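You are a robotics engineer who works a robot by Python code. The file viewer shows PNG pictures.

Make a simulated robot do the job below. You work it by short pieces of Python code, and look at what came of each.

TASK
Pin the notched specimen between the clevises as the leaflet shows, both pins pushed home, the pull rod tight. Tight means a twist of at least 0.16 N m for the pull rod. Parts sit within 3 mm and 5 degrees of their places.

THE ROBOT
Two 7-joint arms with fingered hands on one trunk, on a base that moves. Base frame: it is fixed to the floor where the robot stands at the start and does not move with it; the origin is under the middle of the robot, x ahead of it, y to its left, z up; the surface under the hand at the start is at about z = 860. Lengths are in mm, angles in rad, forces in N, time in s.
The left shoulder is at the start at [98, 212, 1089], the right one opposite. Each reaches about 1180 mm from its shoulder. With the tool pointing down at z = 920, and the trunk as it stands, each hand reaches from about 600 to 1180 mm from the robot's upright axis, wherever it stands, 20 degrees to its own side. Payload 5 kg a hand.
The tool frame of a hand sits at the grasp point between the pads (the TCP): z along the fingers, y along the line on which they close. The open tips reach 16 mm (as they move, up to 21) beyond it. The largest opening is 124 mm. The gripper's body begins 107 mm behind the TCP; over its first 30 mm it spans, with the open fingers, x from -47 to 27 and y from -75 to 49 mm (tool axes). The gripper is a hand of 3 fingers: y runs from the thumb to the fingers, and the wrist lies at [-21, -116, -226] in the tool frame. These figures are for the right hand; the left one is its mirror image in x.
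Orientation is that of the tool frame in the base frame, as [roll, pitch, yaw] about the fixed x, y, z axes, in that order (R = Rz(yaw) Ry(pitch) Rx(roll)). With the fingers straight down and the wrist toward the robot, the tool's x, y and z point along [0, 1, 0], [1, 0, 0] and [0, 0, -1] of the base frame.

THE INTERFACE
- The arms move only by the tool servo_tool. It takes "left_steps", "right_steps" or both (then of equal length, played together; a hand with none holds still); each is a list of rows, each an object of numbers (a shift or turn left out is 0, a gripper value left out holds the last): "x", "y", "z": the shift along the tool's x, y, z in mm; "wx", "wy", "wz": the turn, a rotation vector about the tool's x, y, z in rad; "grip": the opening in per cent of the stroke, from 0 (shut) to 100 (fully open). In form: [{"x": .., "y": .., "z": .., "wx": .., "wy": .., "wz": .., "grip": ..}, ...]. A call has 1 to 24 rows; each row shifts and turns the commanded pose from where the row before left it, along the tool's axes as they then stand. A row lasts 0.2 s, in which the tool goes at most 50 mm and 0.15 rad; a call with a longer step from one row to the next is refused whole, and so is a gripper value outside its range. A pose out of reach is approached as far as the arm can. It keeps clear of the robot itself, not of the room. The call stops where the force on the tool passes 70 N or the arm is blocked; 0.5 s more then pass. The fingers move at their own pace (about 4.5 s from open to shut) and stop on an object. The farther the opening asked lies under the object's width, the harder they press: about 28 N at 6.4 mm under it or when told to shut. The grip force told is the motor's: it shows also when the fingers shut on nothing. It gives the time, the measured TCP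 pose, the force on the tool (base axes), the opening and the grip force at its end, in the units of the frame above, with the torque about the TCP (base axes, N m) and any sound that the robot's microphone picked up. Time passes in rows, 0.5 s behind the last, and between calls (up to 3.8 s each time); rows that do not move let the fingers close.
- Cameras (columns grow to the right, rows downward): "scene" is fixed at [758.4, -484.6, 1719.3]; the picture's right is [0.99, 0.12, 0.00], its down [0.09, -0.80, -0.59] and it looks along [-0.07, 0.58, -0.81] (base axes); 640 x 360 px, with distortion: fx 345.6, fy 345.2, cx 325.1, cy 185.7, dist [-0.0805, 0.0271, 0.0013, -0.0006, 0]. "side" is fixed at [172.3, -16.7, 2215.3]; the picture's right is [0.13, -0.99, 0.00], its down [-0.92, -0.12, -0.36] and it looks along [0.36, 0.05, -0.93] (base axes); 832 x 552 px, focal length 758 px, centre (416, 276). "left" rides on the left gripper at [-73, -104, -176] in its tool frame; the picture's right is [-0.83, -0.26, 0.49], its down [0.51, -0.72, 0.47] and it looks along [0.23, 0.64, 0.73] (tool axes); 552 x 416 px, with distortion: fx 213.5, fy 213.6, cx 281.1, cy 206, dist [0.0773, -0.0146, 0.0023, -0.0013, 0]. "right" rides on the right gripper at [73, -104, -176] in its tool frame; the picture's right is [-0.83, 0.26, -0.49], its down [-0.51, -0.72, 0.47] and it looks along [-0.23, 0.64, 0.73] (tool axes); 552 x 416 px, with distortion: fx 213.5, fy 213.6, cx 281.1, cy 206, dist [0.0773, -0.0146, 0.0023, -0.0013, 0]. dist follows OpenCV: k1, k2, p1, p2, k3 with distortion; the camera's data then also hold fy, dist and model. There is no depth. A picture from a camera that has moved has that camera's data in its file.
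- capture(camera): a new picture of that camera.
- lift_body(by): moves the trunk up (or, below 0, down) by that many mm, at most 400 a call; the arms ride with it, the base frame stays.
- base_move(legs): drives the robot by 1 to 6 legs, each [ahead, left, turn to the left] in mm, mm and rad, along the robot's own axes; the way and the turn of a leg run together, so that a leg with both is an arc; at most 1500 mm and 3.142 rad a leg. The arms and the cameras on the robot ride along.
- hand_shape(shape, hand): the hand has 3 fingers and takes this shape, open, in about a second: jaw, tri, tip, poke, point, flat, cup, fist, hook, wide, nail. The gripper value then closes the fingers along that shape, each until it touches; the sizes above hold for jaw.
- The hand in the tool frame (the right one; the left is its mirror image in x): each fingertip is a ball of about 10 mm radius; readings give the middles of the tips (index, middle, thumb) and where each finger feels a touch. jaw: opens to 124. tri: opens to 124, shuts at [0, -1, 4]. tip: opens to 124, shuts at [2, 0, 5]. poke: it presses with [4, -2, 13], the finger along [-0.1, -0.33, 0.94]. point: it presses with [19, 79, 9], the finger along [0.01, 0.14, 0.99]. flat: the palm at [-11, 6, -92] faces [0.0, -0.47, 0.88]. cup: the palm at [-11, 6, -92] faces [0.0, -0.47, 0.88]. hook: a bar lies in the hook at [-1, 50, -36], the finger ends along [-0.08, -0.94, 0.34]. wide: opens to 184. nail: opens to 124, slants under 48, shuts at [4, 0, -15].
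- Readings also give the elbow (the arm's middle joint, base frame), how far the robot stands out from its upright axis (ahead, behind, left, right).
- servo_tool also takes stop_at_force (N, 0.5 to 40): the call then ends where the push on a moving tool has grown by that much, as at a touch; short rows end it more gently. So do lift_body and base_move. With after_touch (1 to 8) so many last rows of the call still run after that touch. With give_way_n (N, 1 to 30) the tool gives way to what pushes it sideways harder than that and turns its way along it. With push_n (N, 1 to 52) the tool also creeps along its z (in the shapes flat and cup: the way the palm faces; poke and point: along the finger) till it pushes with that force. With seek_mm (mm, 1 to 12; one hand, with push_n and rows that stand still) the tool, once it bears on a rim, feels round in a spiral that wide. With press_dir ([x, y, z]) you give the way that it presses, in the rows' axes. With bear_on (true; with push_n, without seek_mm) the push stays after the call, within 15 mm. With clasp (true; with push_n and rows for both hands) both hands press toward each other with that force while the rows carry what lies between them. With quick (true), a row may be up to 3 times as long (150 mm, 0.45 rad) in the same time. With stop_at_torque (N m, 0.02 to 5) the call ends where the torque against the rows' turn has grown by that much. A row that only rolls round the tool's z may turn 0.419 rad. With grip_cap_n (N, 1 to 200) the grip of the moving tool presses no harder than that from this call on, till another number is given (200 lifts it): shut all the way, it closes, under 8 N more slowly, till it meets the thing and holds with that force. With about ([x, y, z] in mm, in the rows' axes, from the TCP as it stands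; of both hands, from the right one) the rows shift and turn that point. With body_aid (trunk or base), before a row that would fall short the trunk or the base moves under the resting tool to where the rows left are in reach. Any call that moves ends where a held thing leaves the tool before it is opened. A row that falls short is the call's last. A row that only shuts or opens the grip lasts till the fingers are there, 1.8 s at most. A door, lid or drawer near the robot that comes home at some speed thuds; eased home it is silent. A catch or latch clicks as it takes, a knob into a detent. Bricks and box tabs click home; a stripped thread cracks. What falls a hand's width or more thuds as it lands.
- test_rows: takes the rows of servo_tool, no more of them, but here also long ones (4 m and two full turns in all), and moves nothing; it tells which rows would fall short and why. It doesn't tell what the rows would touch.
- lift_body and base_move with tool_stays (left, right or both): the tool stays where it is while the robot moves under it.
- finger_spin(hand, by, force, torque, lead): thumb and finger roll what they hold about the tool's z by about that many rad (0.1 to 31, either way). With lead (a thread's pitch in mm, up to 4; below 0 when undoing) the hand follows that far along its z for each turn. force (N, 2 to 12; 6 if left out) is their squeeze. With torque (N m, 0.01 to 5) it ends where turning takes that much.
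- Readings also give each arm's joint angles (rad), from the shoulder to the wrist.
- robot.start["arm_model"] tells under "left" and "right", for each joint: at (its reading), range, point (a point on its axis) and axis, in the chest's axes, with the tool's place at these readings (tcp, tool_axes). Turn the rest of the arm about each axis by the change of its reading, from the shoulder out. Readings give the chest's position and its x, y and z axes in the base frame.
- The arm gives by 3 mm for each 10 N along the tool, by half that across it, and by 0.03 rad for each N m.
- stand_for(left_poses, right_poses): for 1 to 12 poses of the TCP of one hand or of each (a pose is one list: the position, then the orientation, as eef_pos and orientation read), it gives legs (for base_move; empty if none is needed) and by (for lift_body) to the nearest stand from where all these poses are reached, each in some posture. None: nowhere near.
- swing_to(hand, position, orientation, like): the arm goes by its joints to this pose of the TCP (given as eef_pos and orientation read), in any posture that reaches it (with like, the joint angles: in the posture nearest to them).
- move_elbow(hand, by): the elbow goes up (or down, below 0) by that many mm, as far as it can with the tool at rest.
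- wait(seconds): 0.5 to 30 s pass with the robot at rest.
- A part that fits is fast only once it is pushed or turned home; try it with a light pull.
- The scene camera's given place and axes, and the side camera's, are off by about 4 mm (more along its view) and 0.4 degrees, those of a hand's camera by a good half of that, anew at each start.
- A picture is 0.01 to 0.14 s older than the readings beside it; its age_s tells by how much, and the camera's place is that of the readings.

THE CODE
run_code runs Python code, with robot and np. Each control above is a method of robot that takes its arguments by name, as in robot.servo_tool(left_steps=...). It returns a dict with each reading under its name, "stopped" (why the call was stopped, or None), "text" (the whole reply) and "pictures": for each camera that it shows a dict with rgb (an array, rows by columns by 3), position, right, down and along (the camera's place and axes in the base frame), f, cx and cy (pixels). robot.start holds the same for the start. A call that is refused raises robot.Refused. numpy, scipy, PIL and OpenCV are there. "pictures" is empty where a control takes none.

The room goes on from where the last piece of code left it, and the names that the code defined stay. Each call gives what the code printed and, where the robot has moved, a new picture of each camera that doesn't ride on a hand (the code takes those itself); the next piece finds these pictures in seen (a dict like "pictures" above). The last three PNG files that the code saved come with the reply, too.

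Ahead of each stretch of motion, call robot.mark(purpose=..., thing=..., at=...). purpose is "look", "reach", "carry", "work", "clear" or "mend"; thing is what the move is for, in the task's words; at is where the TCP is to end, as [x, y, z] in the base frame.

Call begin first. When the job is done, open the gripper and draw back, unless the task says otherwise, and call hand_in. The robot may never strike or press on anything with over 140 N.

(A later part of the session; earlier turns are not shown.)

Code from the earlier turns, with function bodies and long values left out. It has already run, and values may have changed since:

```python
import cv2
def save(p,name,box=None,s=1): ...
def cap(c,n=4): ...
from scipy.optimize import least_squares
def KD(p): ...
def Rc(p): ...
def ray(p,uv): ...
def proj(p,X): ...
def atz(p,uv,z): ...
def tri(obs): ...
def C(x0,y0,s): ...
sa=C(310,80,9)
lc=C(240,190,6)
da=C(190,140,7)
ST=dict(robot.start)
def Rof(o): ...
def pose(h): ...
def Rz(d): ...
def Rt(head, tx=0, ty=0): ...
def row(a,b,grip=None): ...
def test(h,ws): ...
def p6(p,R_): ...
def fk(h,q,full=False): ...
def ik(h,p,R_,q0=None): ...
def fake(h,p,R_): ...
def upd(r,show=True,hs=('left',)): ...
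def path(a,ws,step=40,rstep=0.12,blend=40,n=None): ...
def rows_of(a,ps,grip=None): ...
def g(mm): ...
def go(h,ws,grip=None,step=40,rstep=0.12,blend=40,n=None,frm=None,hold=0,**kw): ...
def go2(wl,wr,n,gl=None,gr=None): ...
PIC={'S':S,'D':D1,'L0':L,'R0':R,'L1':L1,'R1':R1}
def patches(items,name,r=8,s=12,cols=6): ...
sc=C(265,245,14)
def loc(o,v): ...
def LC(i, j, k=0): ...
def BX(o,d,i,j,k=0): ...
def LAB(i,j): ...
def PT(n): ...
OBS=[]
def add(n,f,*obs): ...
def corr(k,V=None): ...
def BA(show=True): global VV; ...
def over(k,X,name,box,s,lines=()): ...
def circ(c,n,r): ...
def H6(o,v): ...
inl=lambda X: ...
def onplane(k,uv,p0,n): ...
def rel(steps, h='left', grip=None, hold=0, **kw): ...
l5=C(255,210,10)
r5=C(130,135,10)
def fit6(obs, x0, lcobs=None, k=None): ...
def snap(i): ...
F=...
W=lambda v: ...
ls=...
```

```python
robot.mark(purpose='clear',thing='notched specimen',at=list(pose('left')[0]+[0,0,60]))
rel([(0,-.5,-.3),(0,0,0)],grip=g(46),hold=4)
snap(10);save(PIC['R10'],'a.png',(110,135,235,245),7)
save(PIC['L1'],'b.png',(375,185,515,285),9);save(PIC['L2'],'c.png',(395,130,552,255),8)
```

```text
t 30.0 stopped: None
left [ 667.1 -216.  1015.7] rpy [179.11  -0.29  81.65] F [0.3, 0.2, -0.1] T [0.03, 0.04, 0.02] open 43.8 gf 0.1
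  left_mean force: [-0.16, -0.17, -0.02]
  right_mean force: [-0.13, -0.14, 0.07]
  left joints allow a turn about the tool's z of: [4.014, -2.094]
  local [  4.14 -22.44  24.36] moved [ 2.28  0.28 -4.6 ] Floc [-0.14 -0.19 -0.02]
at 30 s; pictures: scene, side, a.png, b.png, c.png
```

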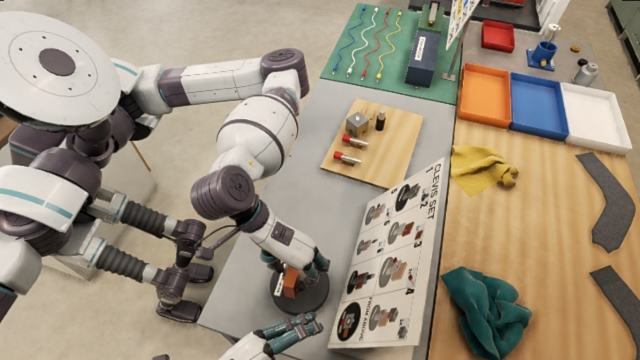

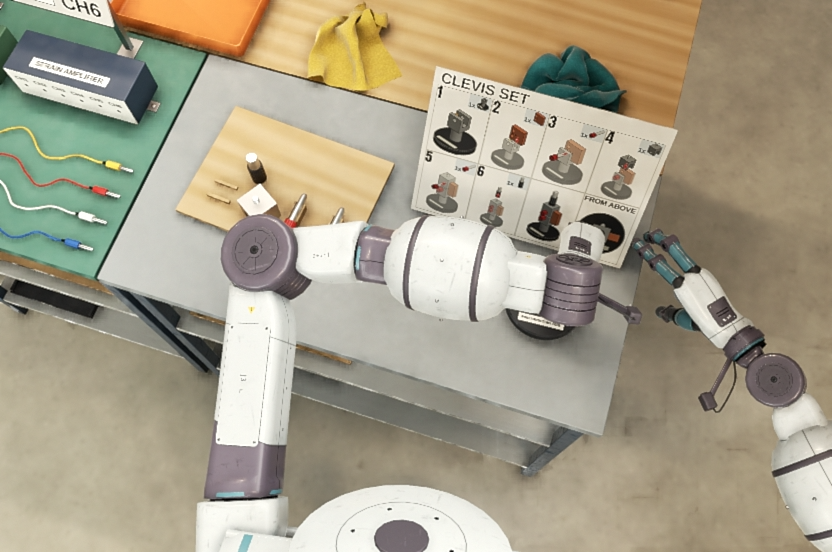

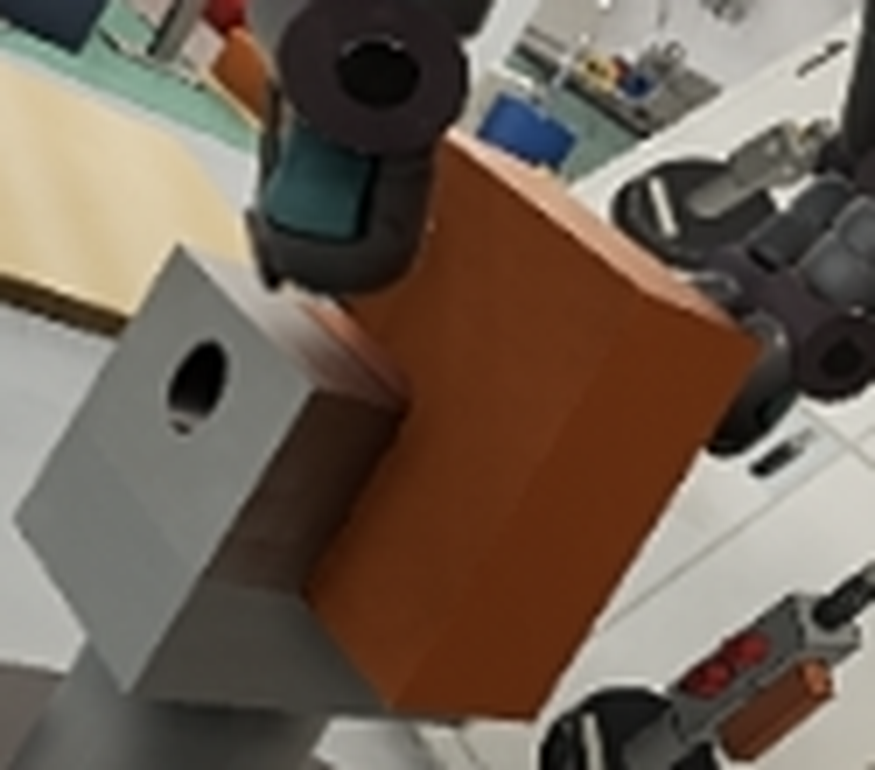

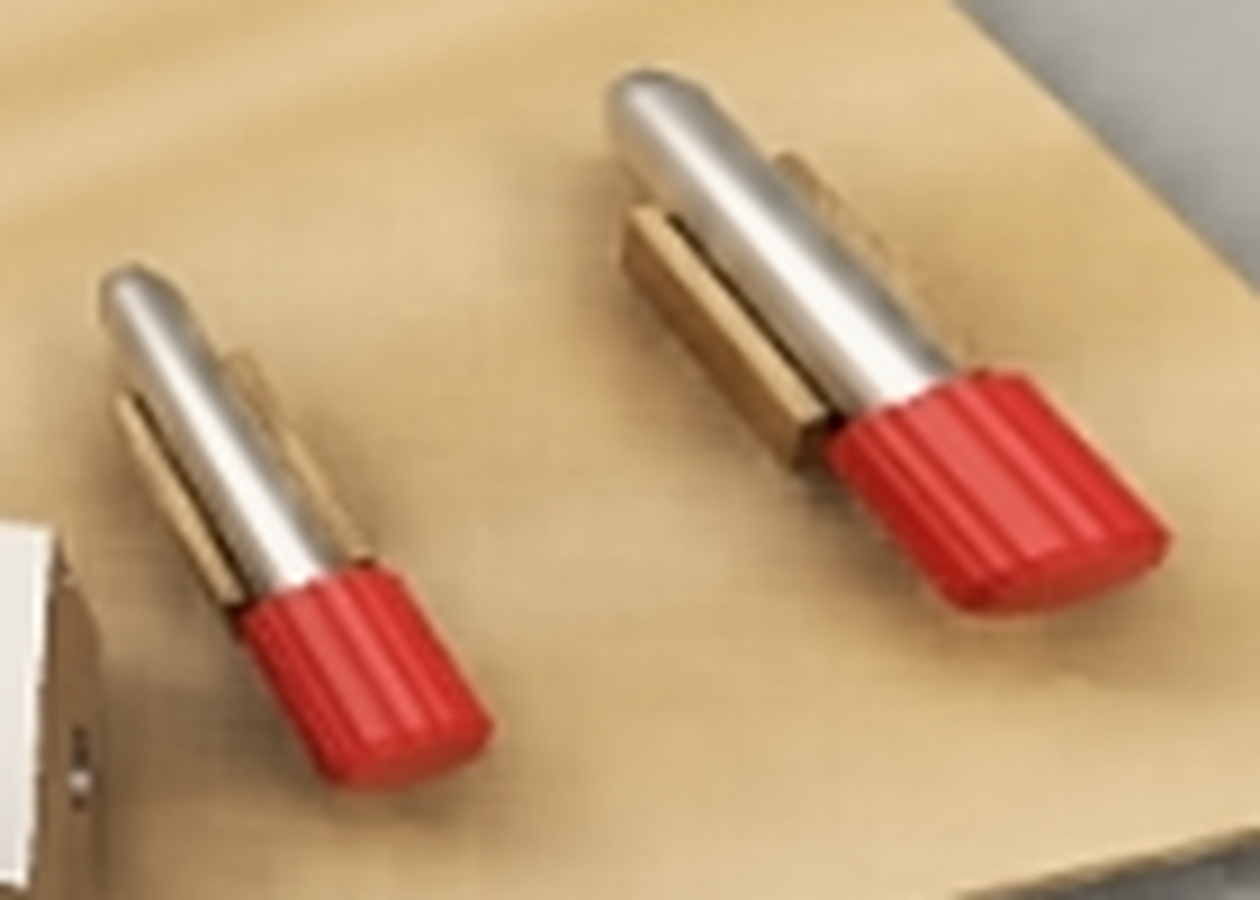

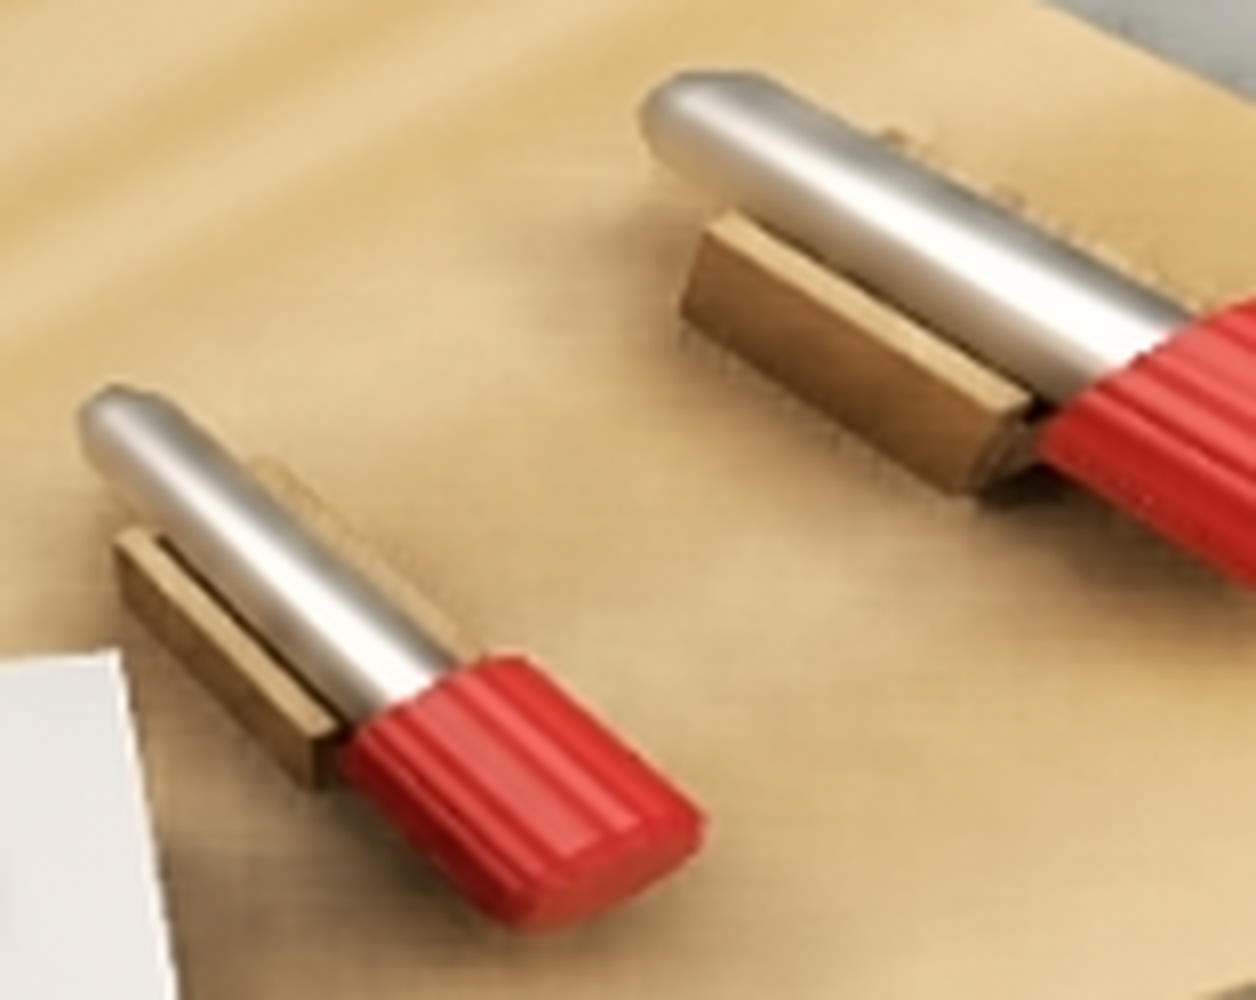

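```python
def redpts(k,uv,rad=30,s=6):
    a=PIC[k]['rgb'];x0,y0=max(int(uv[0]-rad),0),max(int(uv[1]-rad),0);t=cv2.resize(a[y0:int(uv[1]+rad),x0:int(uv[0]+rad)].astype(np.float32),None,fx=s,fy=s,interpolation=cv2.INTER_CUBIC)
    m=((t[...,1]/(t[...,0]+1)<0.52)&(t[...,0]>60)&(t[...,2]>0.62*t[...,1]-5)).astype(np.uint8)
    m=cv2.morphologyEx(m,cv2.MORPH_OPEN,np.ones((7,7)))
    n,lab,st,ce=cv2.connectedComponentsWithStats(m);c=(np.array(uv)-[x0,y0])*s
    i=1+np.argmax(st[1:,4]/(1+(np.linalg.norm(ce[1:]-c,axis=1)/(8*s))**2));ys,xs=np.nonzero(lab==i)
    return (cv2.convexHull(np.c_[xs,ys].astype(np.float32))[:,0]+.5)/s+[x0,y0]
DIRS=np.array([[np.cos(t),np.sin(t)] for t in np.linspace(0,2*np.pi,24,endpoint=False)])
def axis(yaw,pit): return Rz(yaw)@np.array([np.cos(np.radians(pit)),0,np.sin(np.radians(pit))])
def headm(x,d): # x: shoulder xyz,yaw,pitch ; d: head r, head len, shank r, shank len
    a=axis(x[3],x[4]);return np.array(circ(x[:3],a,d[0])+circ(x[:3]-a*(d[1]-2),a,d[0])+circ(x[:3]-a*d[1],a,d[0]-2))
def pinres(x,d,heads,tips,edges):
    r=[];a=axis(x[3],x[4]);hm=headm(x,d)
    for k,pts in heads: r.append(((proj(corr(k),hm)@DIRS.T).max(0)-(pts@DIRS.T).max(0))*.5)
    for k,uv in tips: r.append(proj(corr(k),x[:3]+a*d[3])[0]-uv)
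    for k,uv in edges:
        o,v=ray(corr(k),uv);n=np.cross(v,a);r.append([abs(np.dot(o-x[:3],n))/np.linalg.norm(n)-d[2]])
    return np.concatenate(r)
pb=C(375,185,9);pc=C(395,130,8)
h1=[(k,redpts(k,uv,rad)) for k,uv,rad in [('S',sa(252,678),9),('D',da(955,710),14),('L0',lc(920,478),18),('L1',pb(1000,490),28)]]
h2=[(k,redpts(k,uv,rad)) for k,uv,rad in [('S',sa(328,524),9),('D',da(692,608),14),('L0',lc(634,523),18),('L1',pb(365,675),22),('L2',pc(525,790),30)]]
t1=[('S',sa(464,738)),('D',da(1065,478)),('L0',lc(833,234)),('L1',pb(634,82)),('L2',pc(672,98))]
t2=[('S',sa(532,577)),('D',da(804,379)),('L0',lc(584,294)),('L1',pb(124,275)),('L2',pc(102,402))]
e1=[('L2',pc(770,77)),('L2',pc(1180,312)),('L2',pc(1030,390)),('L1',pb(700,90)),('L1',pb(950,360)),('L1',pb(830,400))]
e2=[('L2',pc(170,400)),('L2',pc(450,655)),('L2',pc(340,705)),('L2',pc(170,535)),('L1',pb(180,295)),('L1',pb(330,555)),('L1',pb(245,585))]
s=least_squares(lambda x:np.r_[pinres(x[:5],x[10:],h1,t1,e1),pinres(x[5:10],x[10:],h2,t2,e2)],[735,225,899,-14,0,755,300,899,-14,0,12,28,7,63],loss='soft_l1',f_scale=.5)
PIN1,PIN2,PD=s.x[:5],s.x[5:10],s.x[10:];print(PIN1,PIN2,PD,s.fun.std())
def pinlines(x,d=None):
    d=PD;a=axis(x[3],x[4]);return [circ(x[:3],a,d[0]),circ(x[:3]-a*d[1],a,d[0]-2),circ(x[:3]+a*(d[3]-6),a,d[2]),circ(x[:3]+a*d[3],a,d[2]-3)]
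over('L2',[],'a.png',(395,130,552,255),8,pinlines(PIN1)+pinlines(PIN2))
over('R2',[],'b.png',(105,140,195,230),11,[circ(W([-27,0,-13.8]),Rz(VV['lc'][3])[:,0],7.5),circ(W([12.6,0,-13.8]),Rz(VV['lc'][3])[:,0],7.5)])
over('R2',[],'c.png',(35,100,125,175),12,pinlines(PIN1))
```

```text
[734.24 226.7  894.61 -14.59   1.32] [754.33 304.37 895.68 -14.81   1.48] [11.65 26.16  6.58 62.75] 0.24945280428122144
at 30 s; pictures: a.png, b.png, c.png
```

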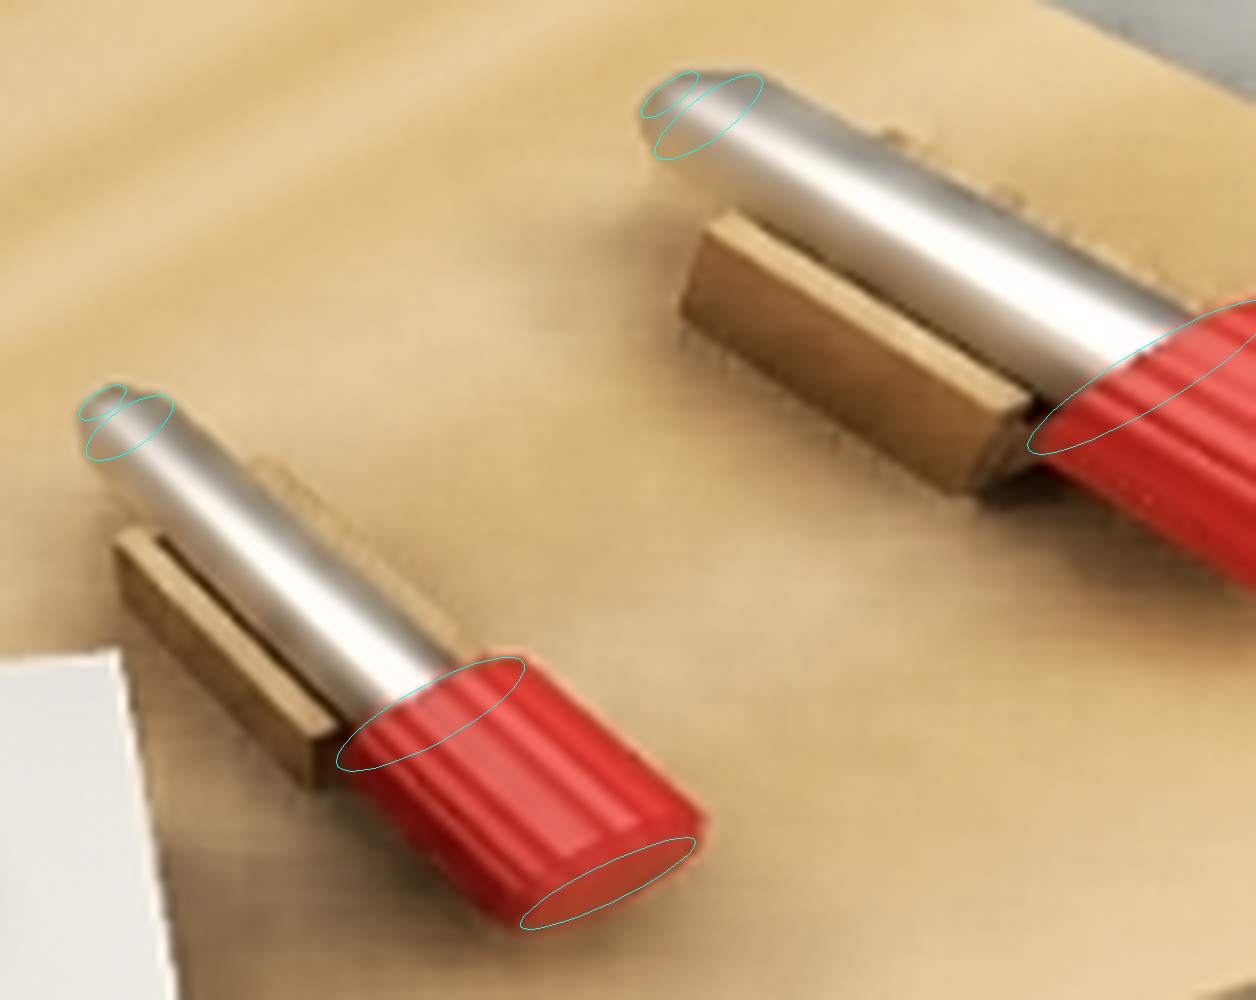

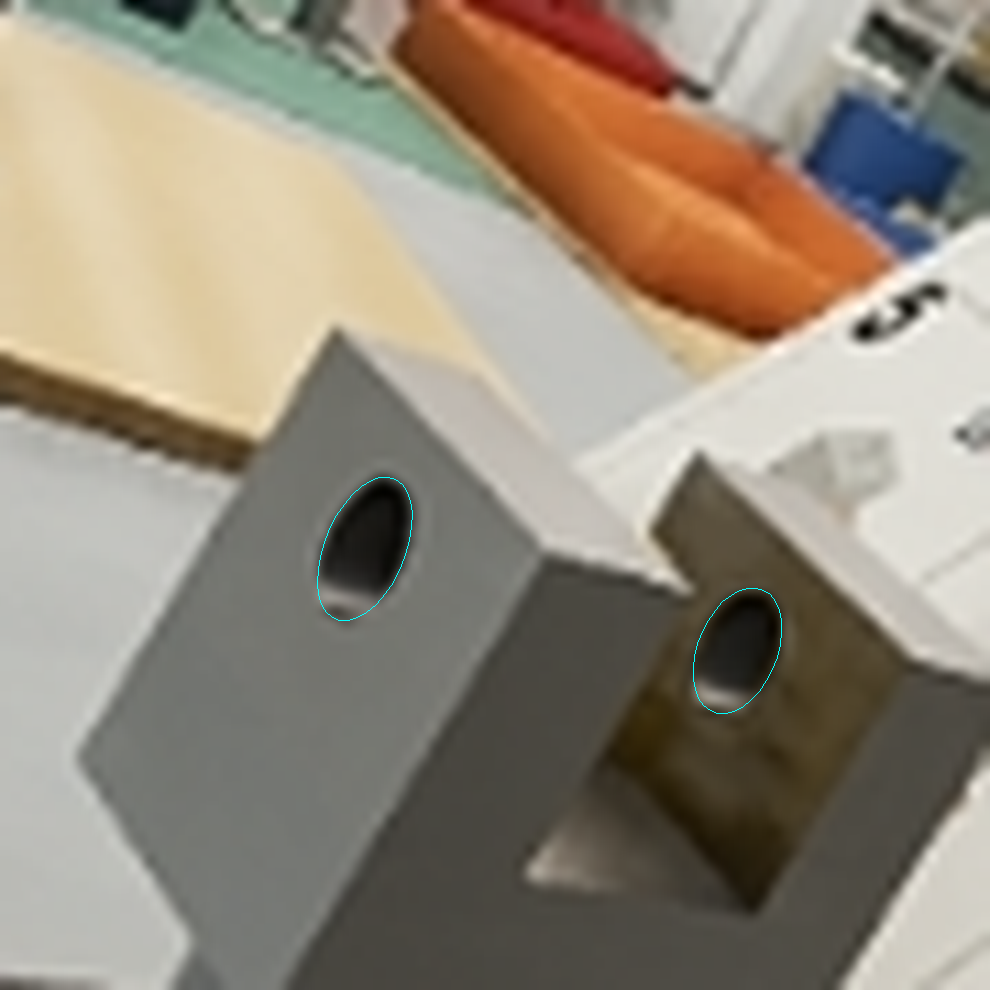

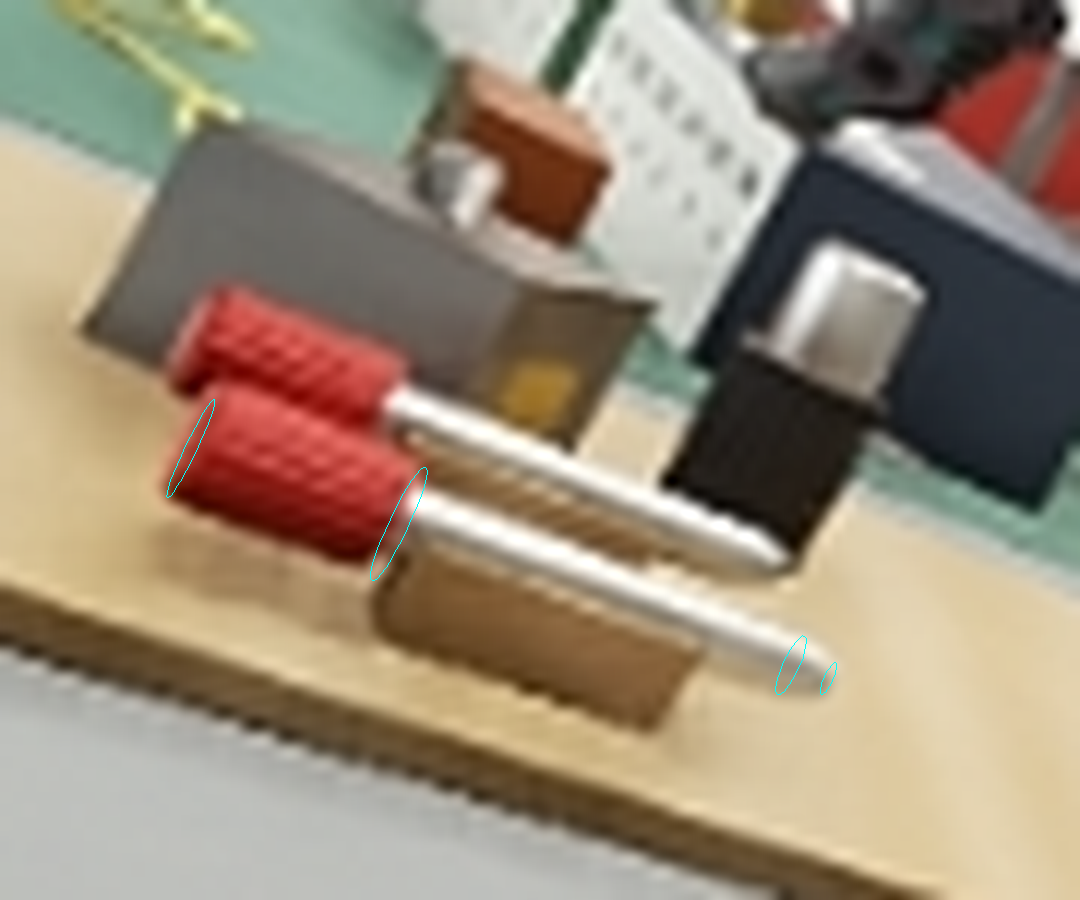

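```python
p,R_=pose('left')
RP=lambda yaw,lean=20:Rt(yaw-90,0,lean)
print(RP(0))
hc=PIN1[:3]-axis(PIN1[3],0)*12;hc[2]=895.5
Rg=RP(PIN1[3]);pg=hc-Rg@[-2,-1,4.5];print(pg)
w1=(p+[0,15,65],Rt(-14))
ws=[([680,-60,1085],Rt(-45,0,7)),(pg+[0,0,110],Rg),(pg+[0,0,45],Rg)]
Ri=RP(VV['lc'][3])
t=test('left',[w1]+ws+[(pg,Rg),(pg+[0,0,80],Rg),(W([-115,0,-10]),Ri),(W([-38,0,-10]),Ri),(W([-115,0,24]),Ri),(W([-38,0,24]),Ri)])
if 'every row' in t['text']:
    go('left',[(p+[0,0,40],R_),w1],step=30)
    robot.mark(purpose='reach',thing='lower pin',at=list(pg))
    upd(robot.hand_shape(shape='tip',hand='left'));print(ST['left_fingertips'])
    go('left',ws,grip=g(42),step=40,blend=60);print(ST['left_fingertips'])
    snap(11);save(PIC['L11'],'a.png',s=2);save(PIC['R11'],'b.png',(0,20,240,260),5)
```

```text
[[ 0.94  0.    0.34]
 [ 0.   -1.    0.  ]
 [ 0.34  0.   -0.94]]
[722.7  228.67 900.41]
every row is in reach
left fingertips at the last pose, as now bent (base frame): [[617.0, -220.0, 1008.0], [640.0, -222.0, 1016.0], [633.0, -154.0, 1012.0]]
t 31.3 stopped: None
left [ 666.  -200.1 1079.4] rpy [-179.85   -0.06   76.2 ] F [0.5, -0.4, -0.4] T [0.02, 0.02, 0.02] open 43.8 gf 0.1
  left joints allow a turn about the tool's z of: [3.665, -2.269]
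  err [-1.1  0.9 -1.3] [0.09 0.13 0.2 ]
t 32.2 stopped: None
left [ 665.6 -199.5 1080. ] rpy [-179.85    0.06   76.32] F [0.1, 0.5, 0.1] T [-0.01, 0.01, 0.0] open 116.2 gf 0.1
[[-0.6, 71.0, 3.3], [13.3, -4.9, -51.4], [-0.7, -72.2, 2.0]]
t 36.1 stopped: None
left [725.4 227.7 946.1] rpy [179.68 -20.11 -14.5 ] F [1.3, 0.4, 0.0] T [0.01, -0.01, 0.02] open 43.3 gf 0.1
  left joints allow a turn about the tool's z of: [2.269, -3.491]
  err [ 2.7  -0.97  0.69] [-0.32 -0.03 -0.01]
[[-1.0, 30.9, 5.0], [13.5, -3.8, -57.7], [1.3, -31.4, 3.0]]
at 36 s; pictures: scene, side, a.png, b.png
```

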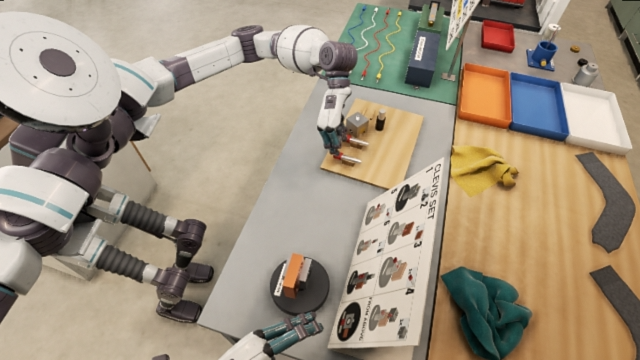

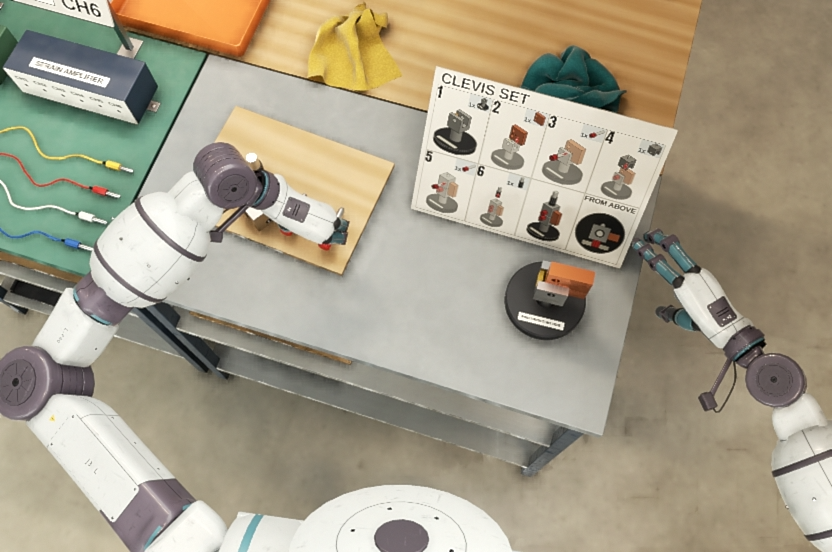

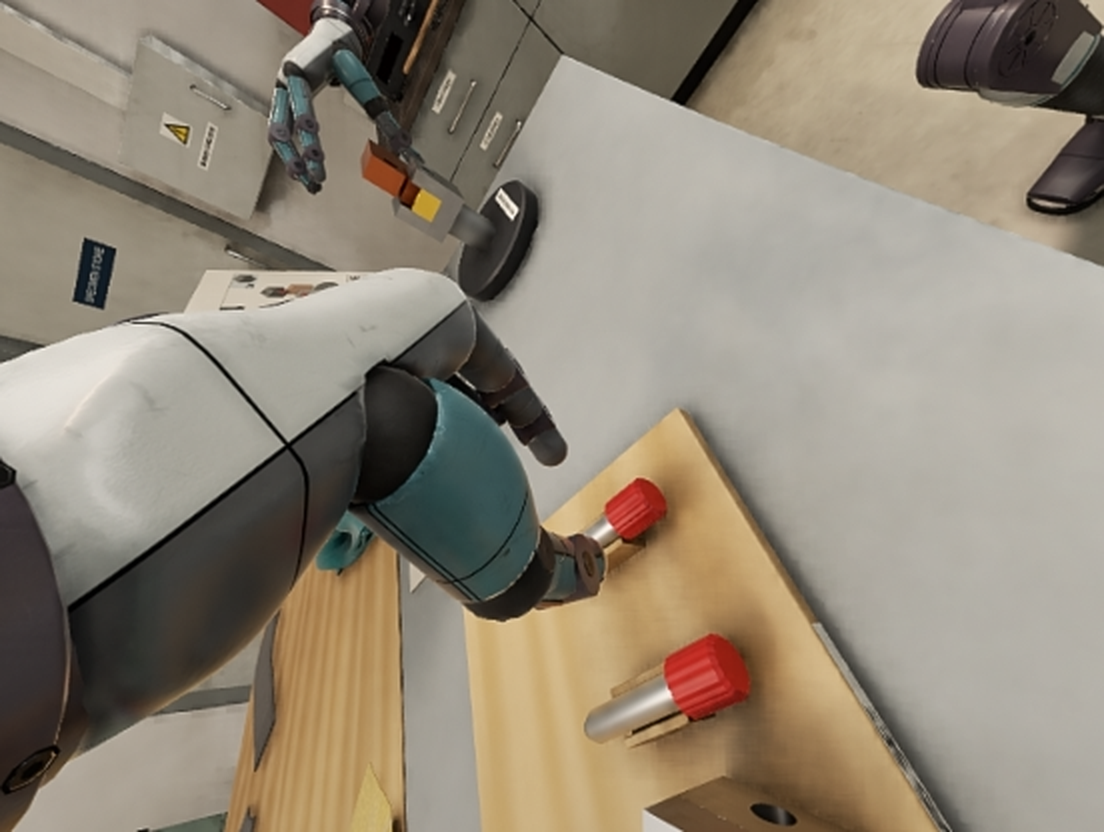

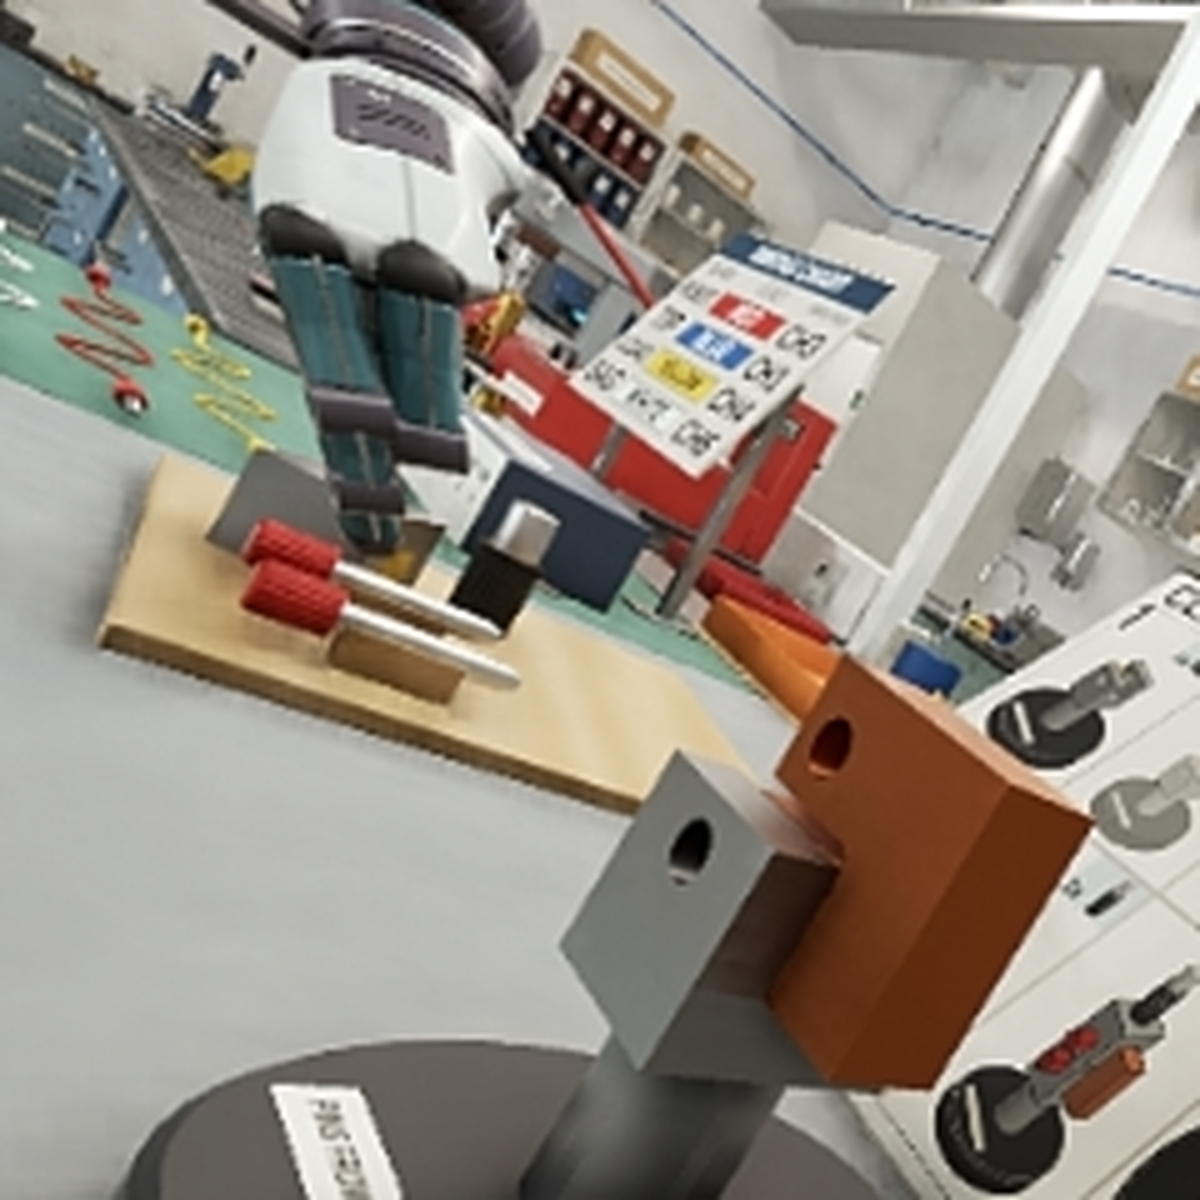

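```python
add('b1',PT('b1'),('L11',(339.7,203.8)),('R2',(20.2,125.3)));add('uc',BX('uc','ud',-1,-1),('L11',(321.3,404.8)));add('ucb',BX('uc','ud',-1,-1,1),('L11',(362,387.7)))
BA(show=['lc','uc','camL','nL11','b1'])
h1.append(('L11',redpts('L11',(318,254),26)));h2.append(('L11',redpts('L11',(354,338),32)));t2.append(('L11',(293.5,365)))
h1.append(('R2',np.array([[35+u/12,100+v/12] for u,v in [(160,487),(213,388),(240,385),(425,462),(372,566),(340,560),(175,505)]])));t1.append(('R2',(35+830/12,100+680/12)))
s=least_squares(lambda x:np.r_[pinres(x[:5],x[10:],h1,t1,e1),pinres(x[5:10],x[10:],h2,t2,e2)],s.x,loss='soft_l1',f_scale=.5)
PIN1,PIN2,PD=s.x[:5],s.x[5:10],s.x[10:];print(PIN1,PIN2,PD,s.fun.std())
p,R_=pose('left');T=[p+R_@f for f in ST['left_fingertips']]
over('L11',T,'a.png',(250,195,410,416),5,pinlines(PIN1)+pinlines(PIN2))
print(R_.T@(PIC['L11']['position']-p))
```

```text
lc [ 666.81 -193.4   990.98   -7.13] +- [0.53 0.59 0.9  0.1 ]
uc [772.71 368.62 928.69  47.54] +- [0.58 0.5  1.08 0.15]
camL [-2.    2.41  2.07  0.17 -0.01  0.13] +- [0.66 0.68 0.84 0.09 0.1  0.08]
b1 [668.04 193.91 872.99] +- [0.58 0.65 1.28]
nL11 [-0.2  -0.11 -0.26 -0.03  0.08  0.01] +- [0.4  0.4  0.41 0.09 0.1  0.09]
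rms 0.9343544138360468 [('floor', 'L4', array([-0.1, -0.8])), ('h4', 'R2', array([0.8, 0.3])), ('b1', 'R2', array([ 0.4, 17.9])), ('uc', 'S', array([ 0.1, -1.2]))]
[735.02 226.46 894.48 -14.7    1.12] [754.72 304.35 895.9  -14.82   1.84] [11.74 26.16  6.55 62.87] 0.26490962722119077
[ -72.61 -104.33 -174.66]
at 36 s; pictures: a.png
```

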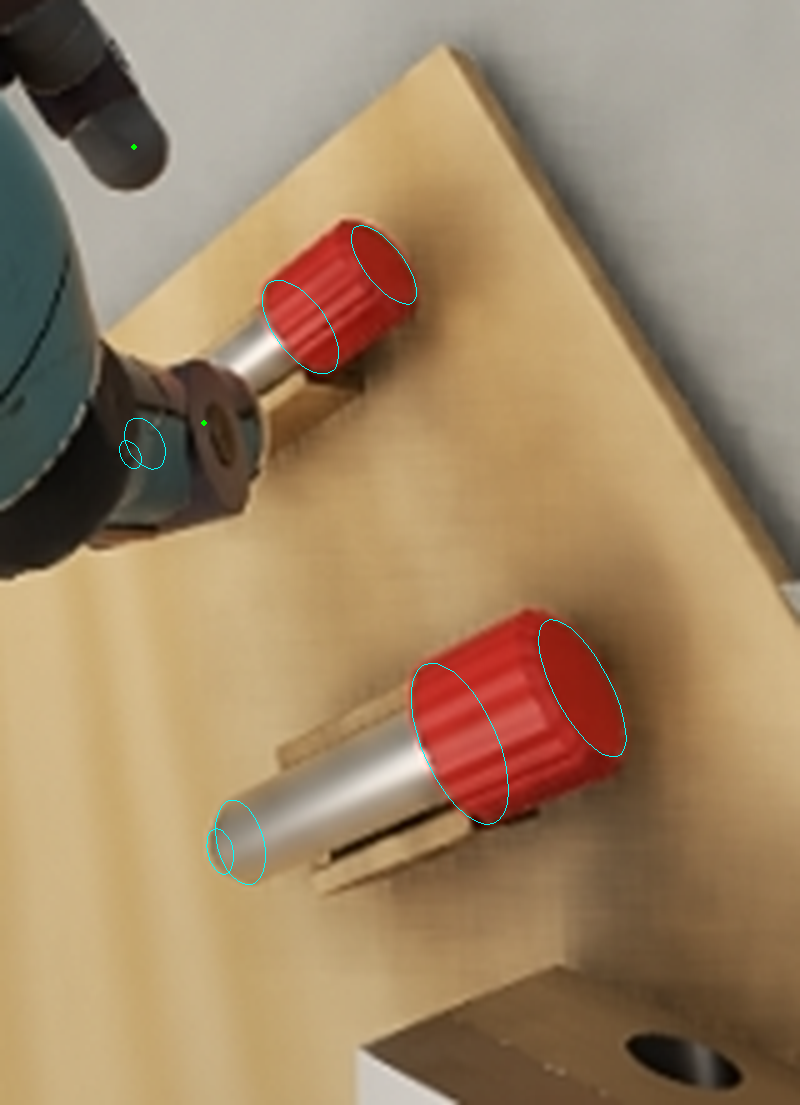

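```python
OBS[:]=[o for o in OBS if not(o[0]=='b1' and o[2]=='R2')]
hc=PIN1[:3]-axis(PIN1[3],0)*13;hc[2]=894.6
Rg=RP(PIN1[3]);pg=hc-Rg@[0,-1,4];print(pg)
go('left',[(pg,Rg)],step=18,grip=g(38))
print('head in tool',pose('left')[1].T@(hc-pose('left')[0]))
PIC['L12a']=cap('left')
r=robot.servo_tool(left_steps=[{'grip':0}]);upd(r);print(ST['left_fingertips'])
snap(12);over('L12',[],'a.png',(230,190,350,310),8,pinlines(PIN1));over('L12a',[],'c.png',(230,190,350,310),8,pinlines(PIN1));save(PIC['R12'],'b.png',(20,70,125,160),10)
```

```text
[720.87 229.14 898.36]
t 37.4 stopped: None
left [719.8 229.1 897.3] rpy [-179.74  -19.77  -15.13] F [0.1, -0.2, -0.7] T [0.0, 0.0, 0.0] open 36.4 gf 0.0
  left joints allow a turn about the tool's z of: [2.269, -3.491]
  err [-1.07 -0.04 -1.06] [ 0.3   0.16 -0.33]
head in tool [ 1.33 -1.31  3.35]
t 38.9 stopped: None
left [720.1 229.6 896.9] rpy [-179.74  -19.77  -15.13] F [-0.1, 0.0, -0.2] T [-0.01, -0.03, 0.02] open 17.9 gf 27.8
  left_mean force: [0.04, 0.08, 0.06]
  left_touch: [[-2.0, 9.4, 5.0], -, [-0.5, -12.3, 3.2]]
  right_mean force: [-0.15, -0.13, -0.02]
  left joints allow a turn about the tool's z of: [2.269, -3.491]
[[-2.1, 16.2, 5.8], [12.8, -4.3, -63.2], [-0.2, -19.9, 2.9]]
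at 39 s; pictures: scene, side, a.png, c.png, b.png
```

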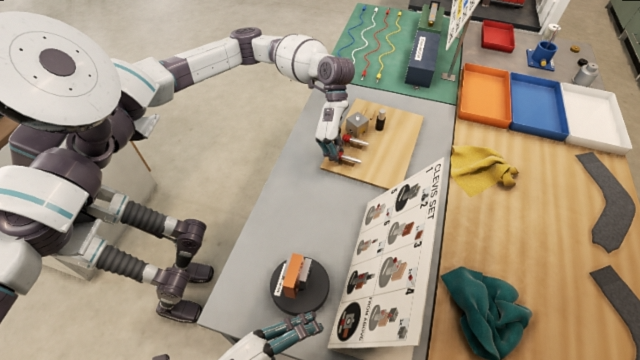

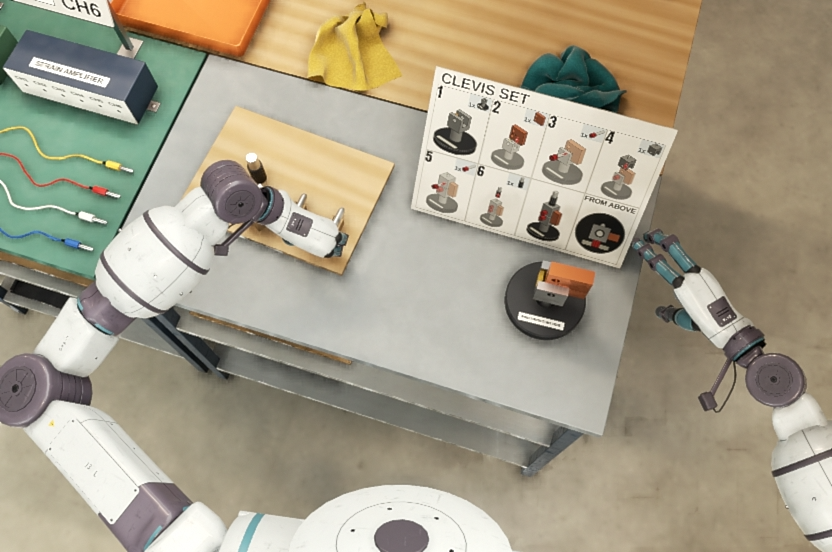

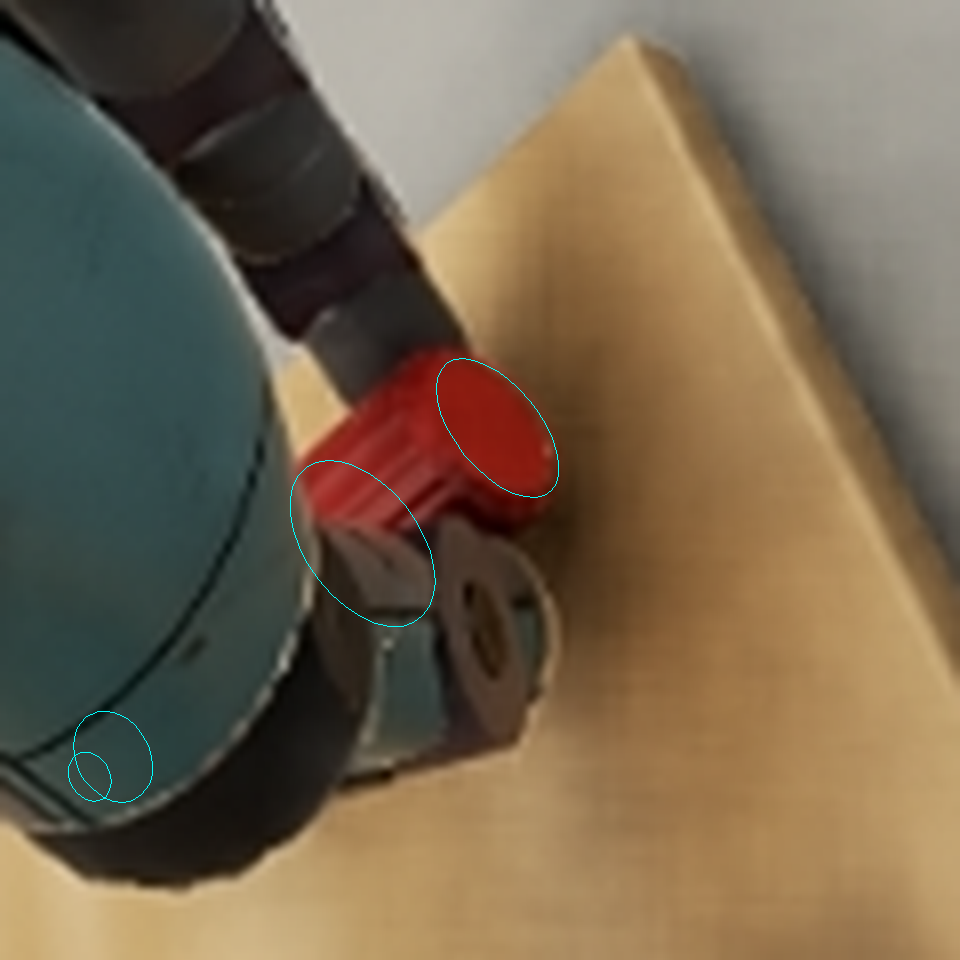

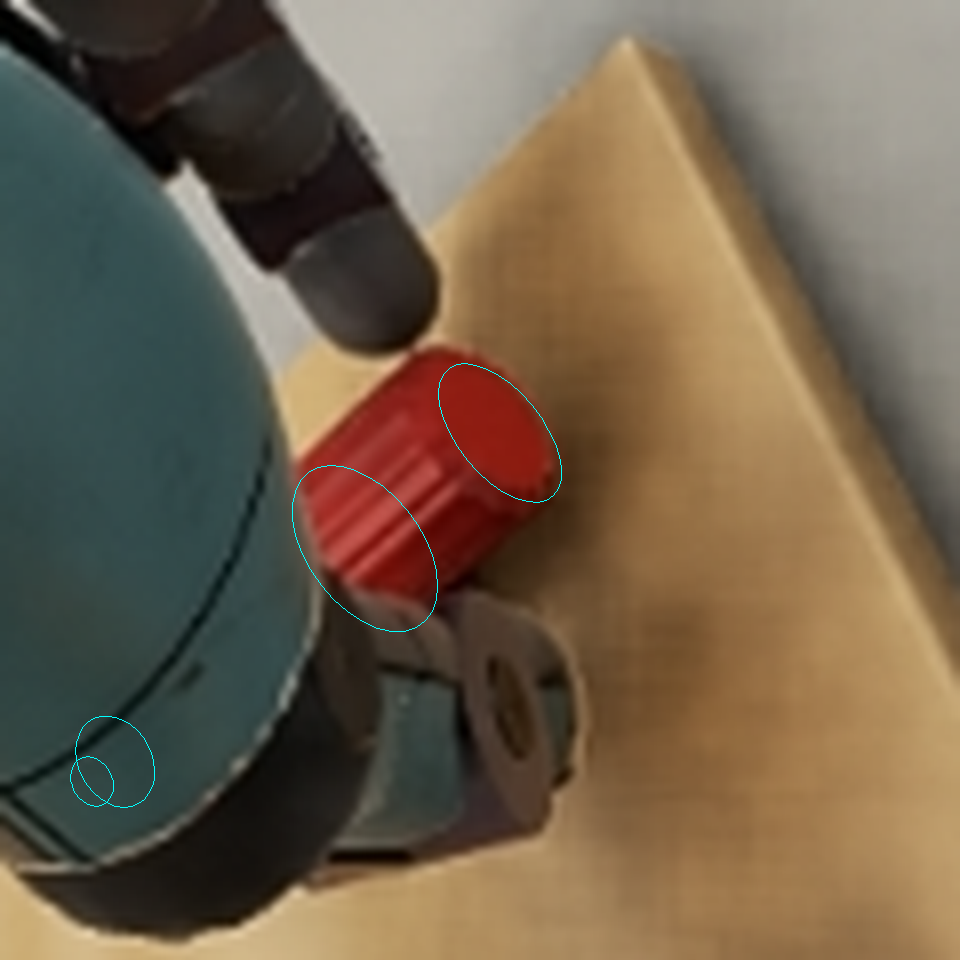

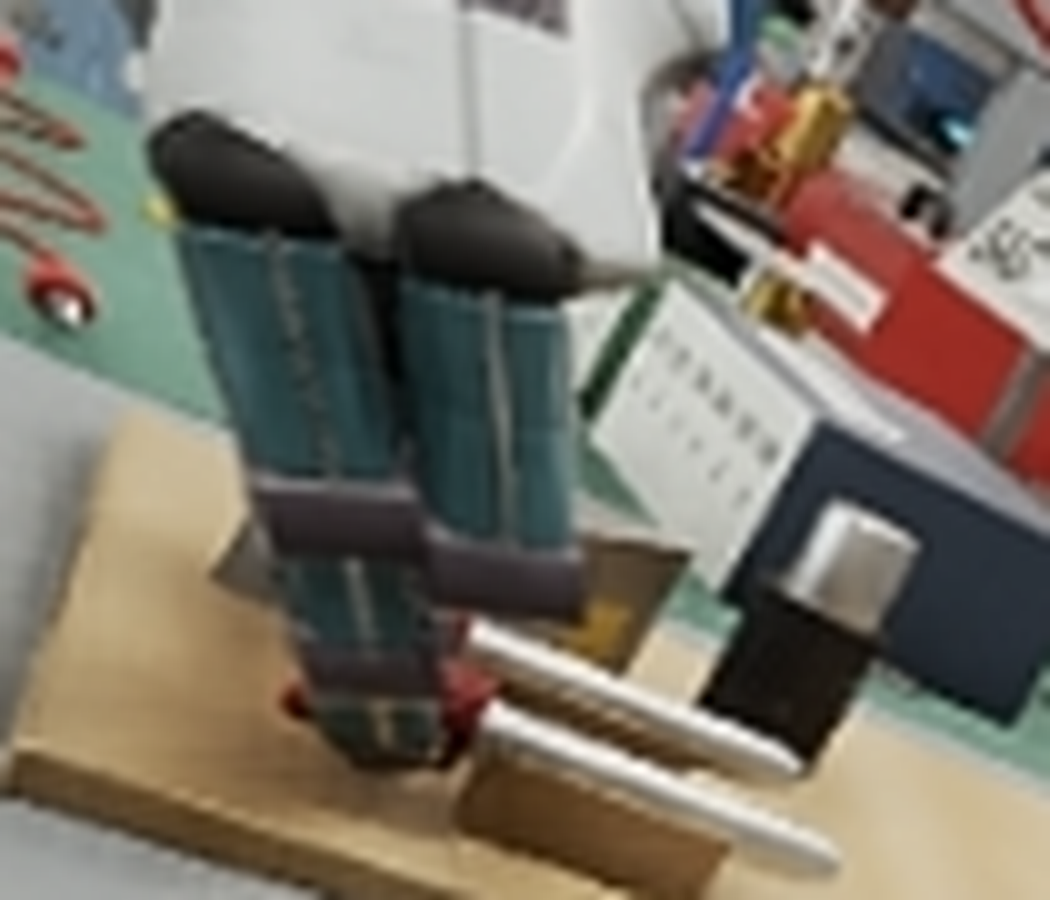

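```python
p,R_=pose('left');PINT=(R_.T@(PIN1[:3]-p),R_.T@axis(PIN1[3],0));print(PINT)
Ri=RP(VV['lc'][3])
robot.mark(purpose='carry',thing='lower pin',at=list(W([-27-63-12,0,-13.8])-Ri@PINT[0]))
go('left',[(p+[-1,0,35],R_)],step=14,hold=2)
snap(13);save(PIC['L13'],'a.png',(230,190,350,310),7);save(PIC['R13'],'b.png',(20,70,125,160),9)
```

```text
(array([13.51, -0.83,  7.43]), array([ 0.94, -0.01,  0.34]))
t 40.2 stopped: None
left [719.2 229.1 930.8] rpy [-179.74  -19.77  -15.13] F [0.0, -0.3, -0.9] T [0.01, 0.04, 0.03] open 17.2 gf 28.0
  left_mean force: [-0.04, 0.11, -0.51]
  left_touch: [[-2.6, 10.3, 5.3], -, [0.3, -13.0, 3.6]]
  right_mean force: [-0.22, 0.35, -0.05]
  left joints allow a turn about the tool's z of: [2.269, -3.491]
  err [ 0.1 -0.5 -1.1] [-0. -0.  0.]
at 40 s; pictures: scene, side, a.png, b.png
```

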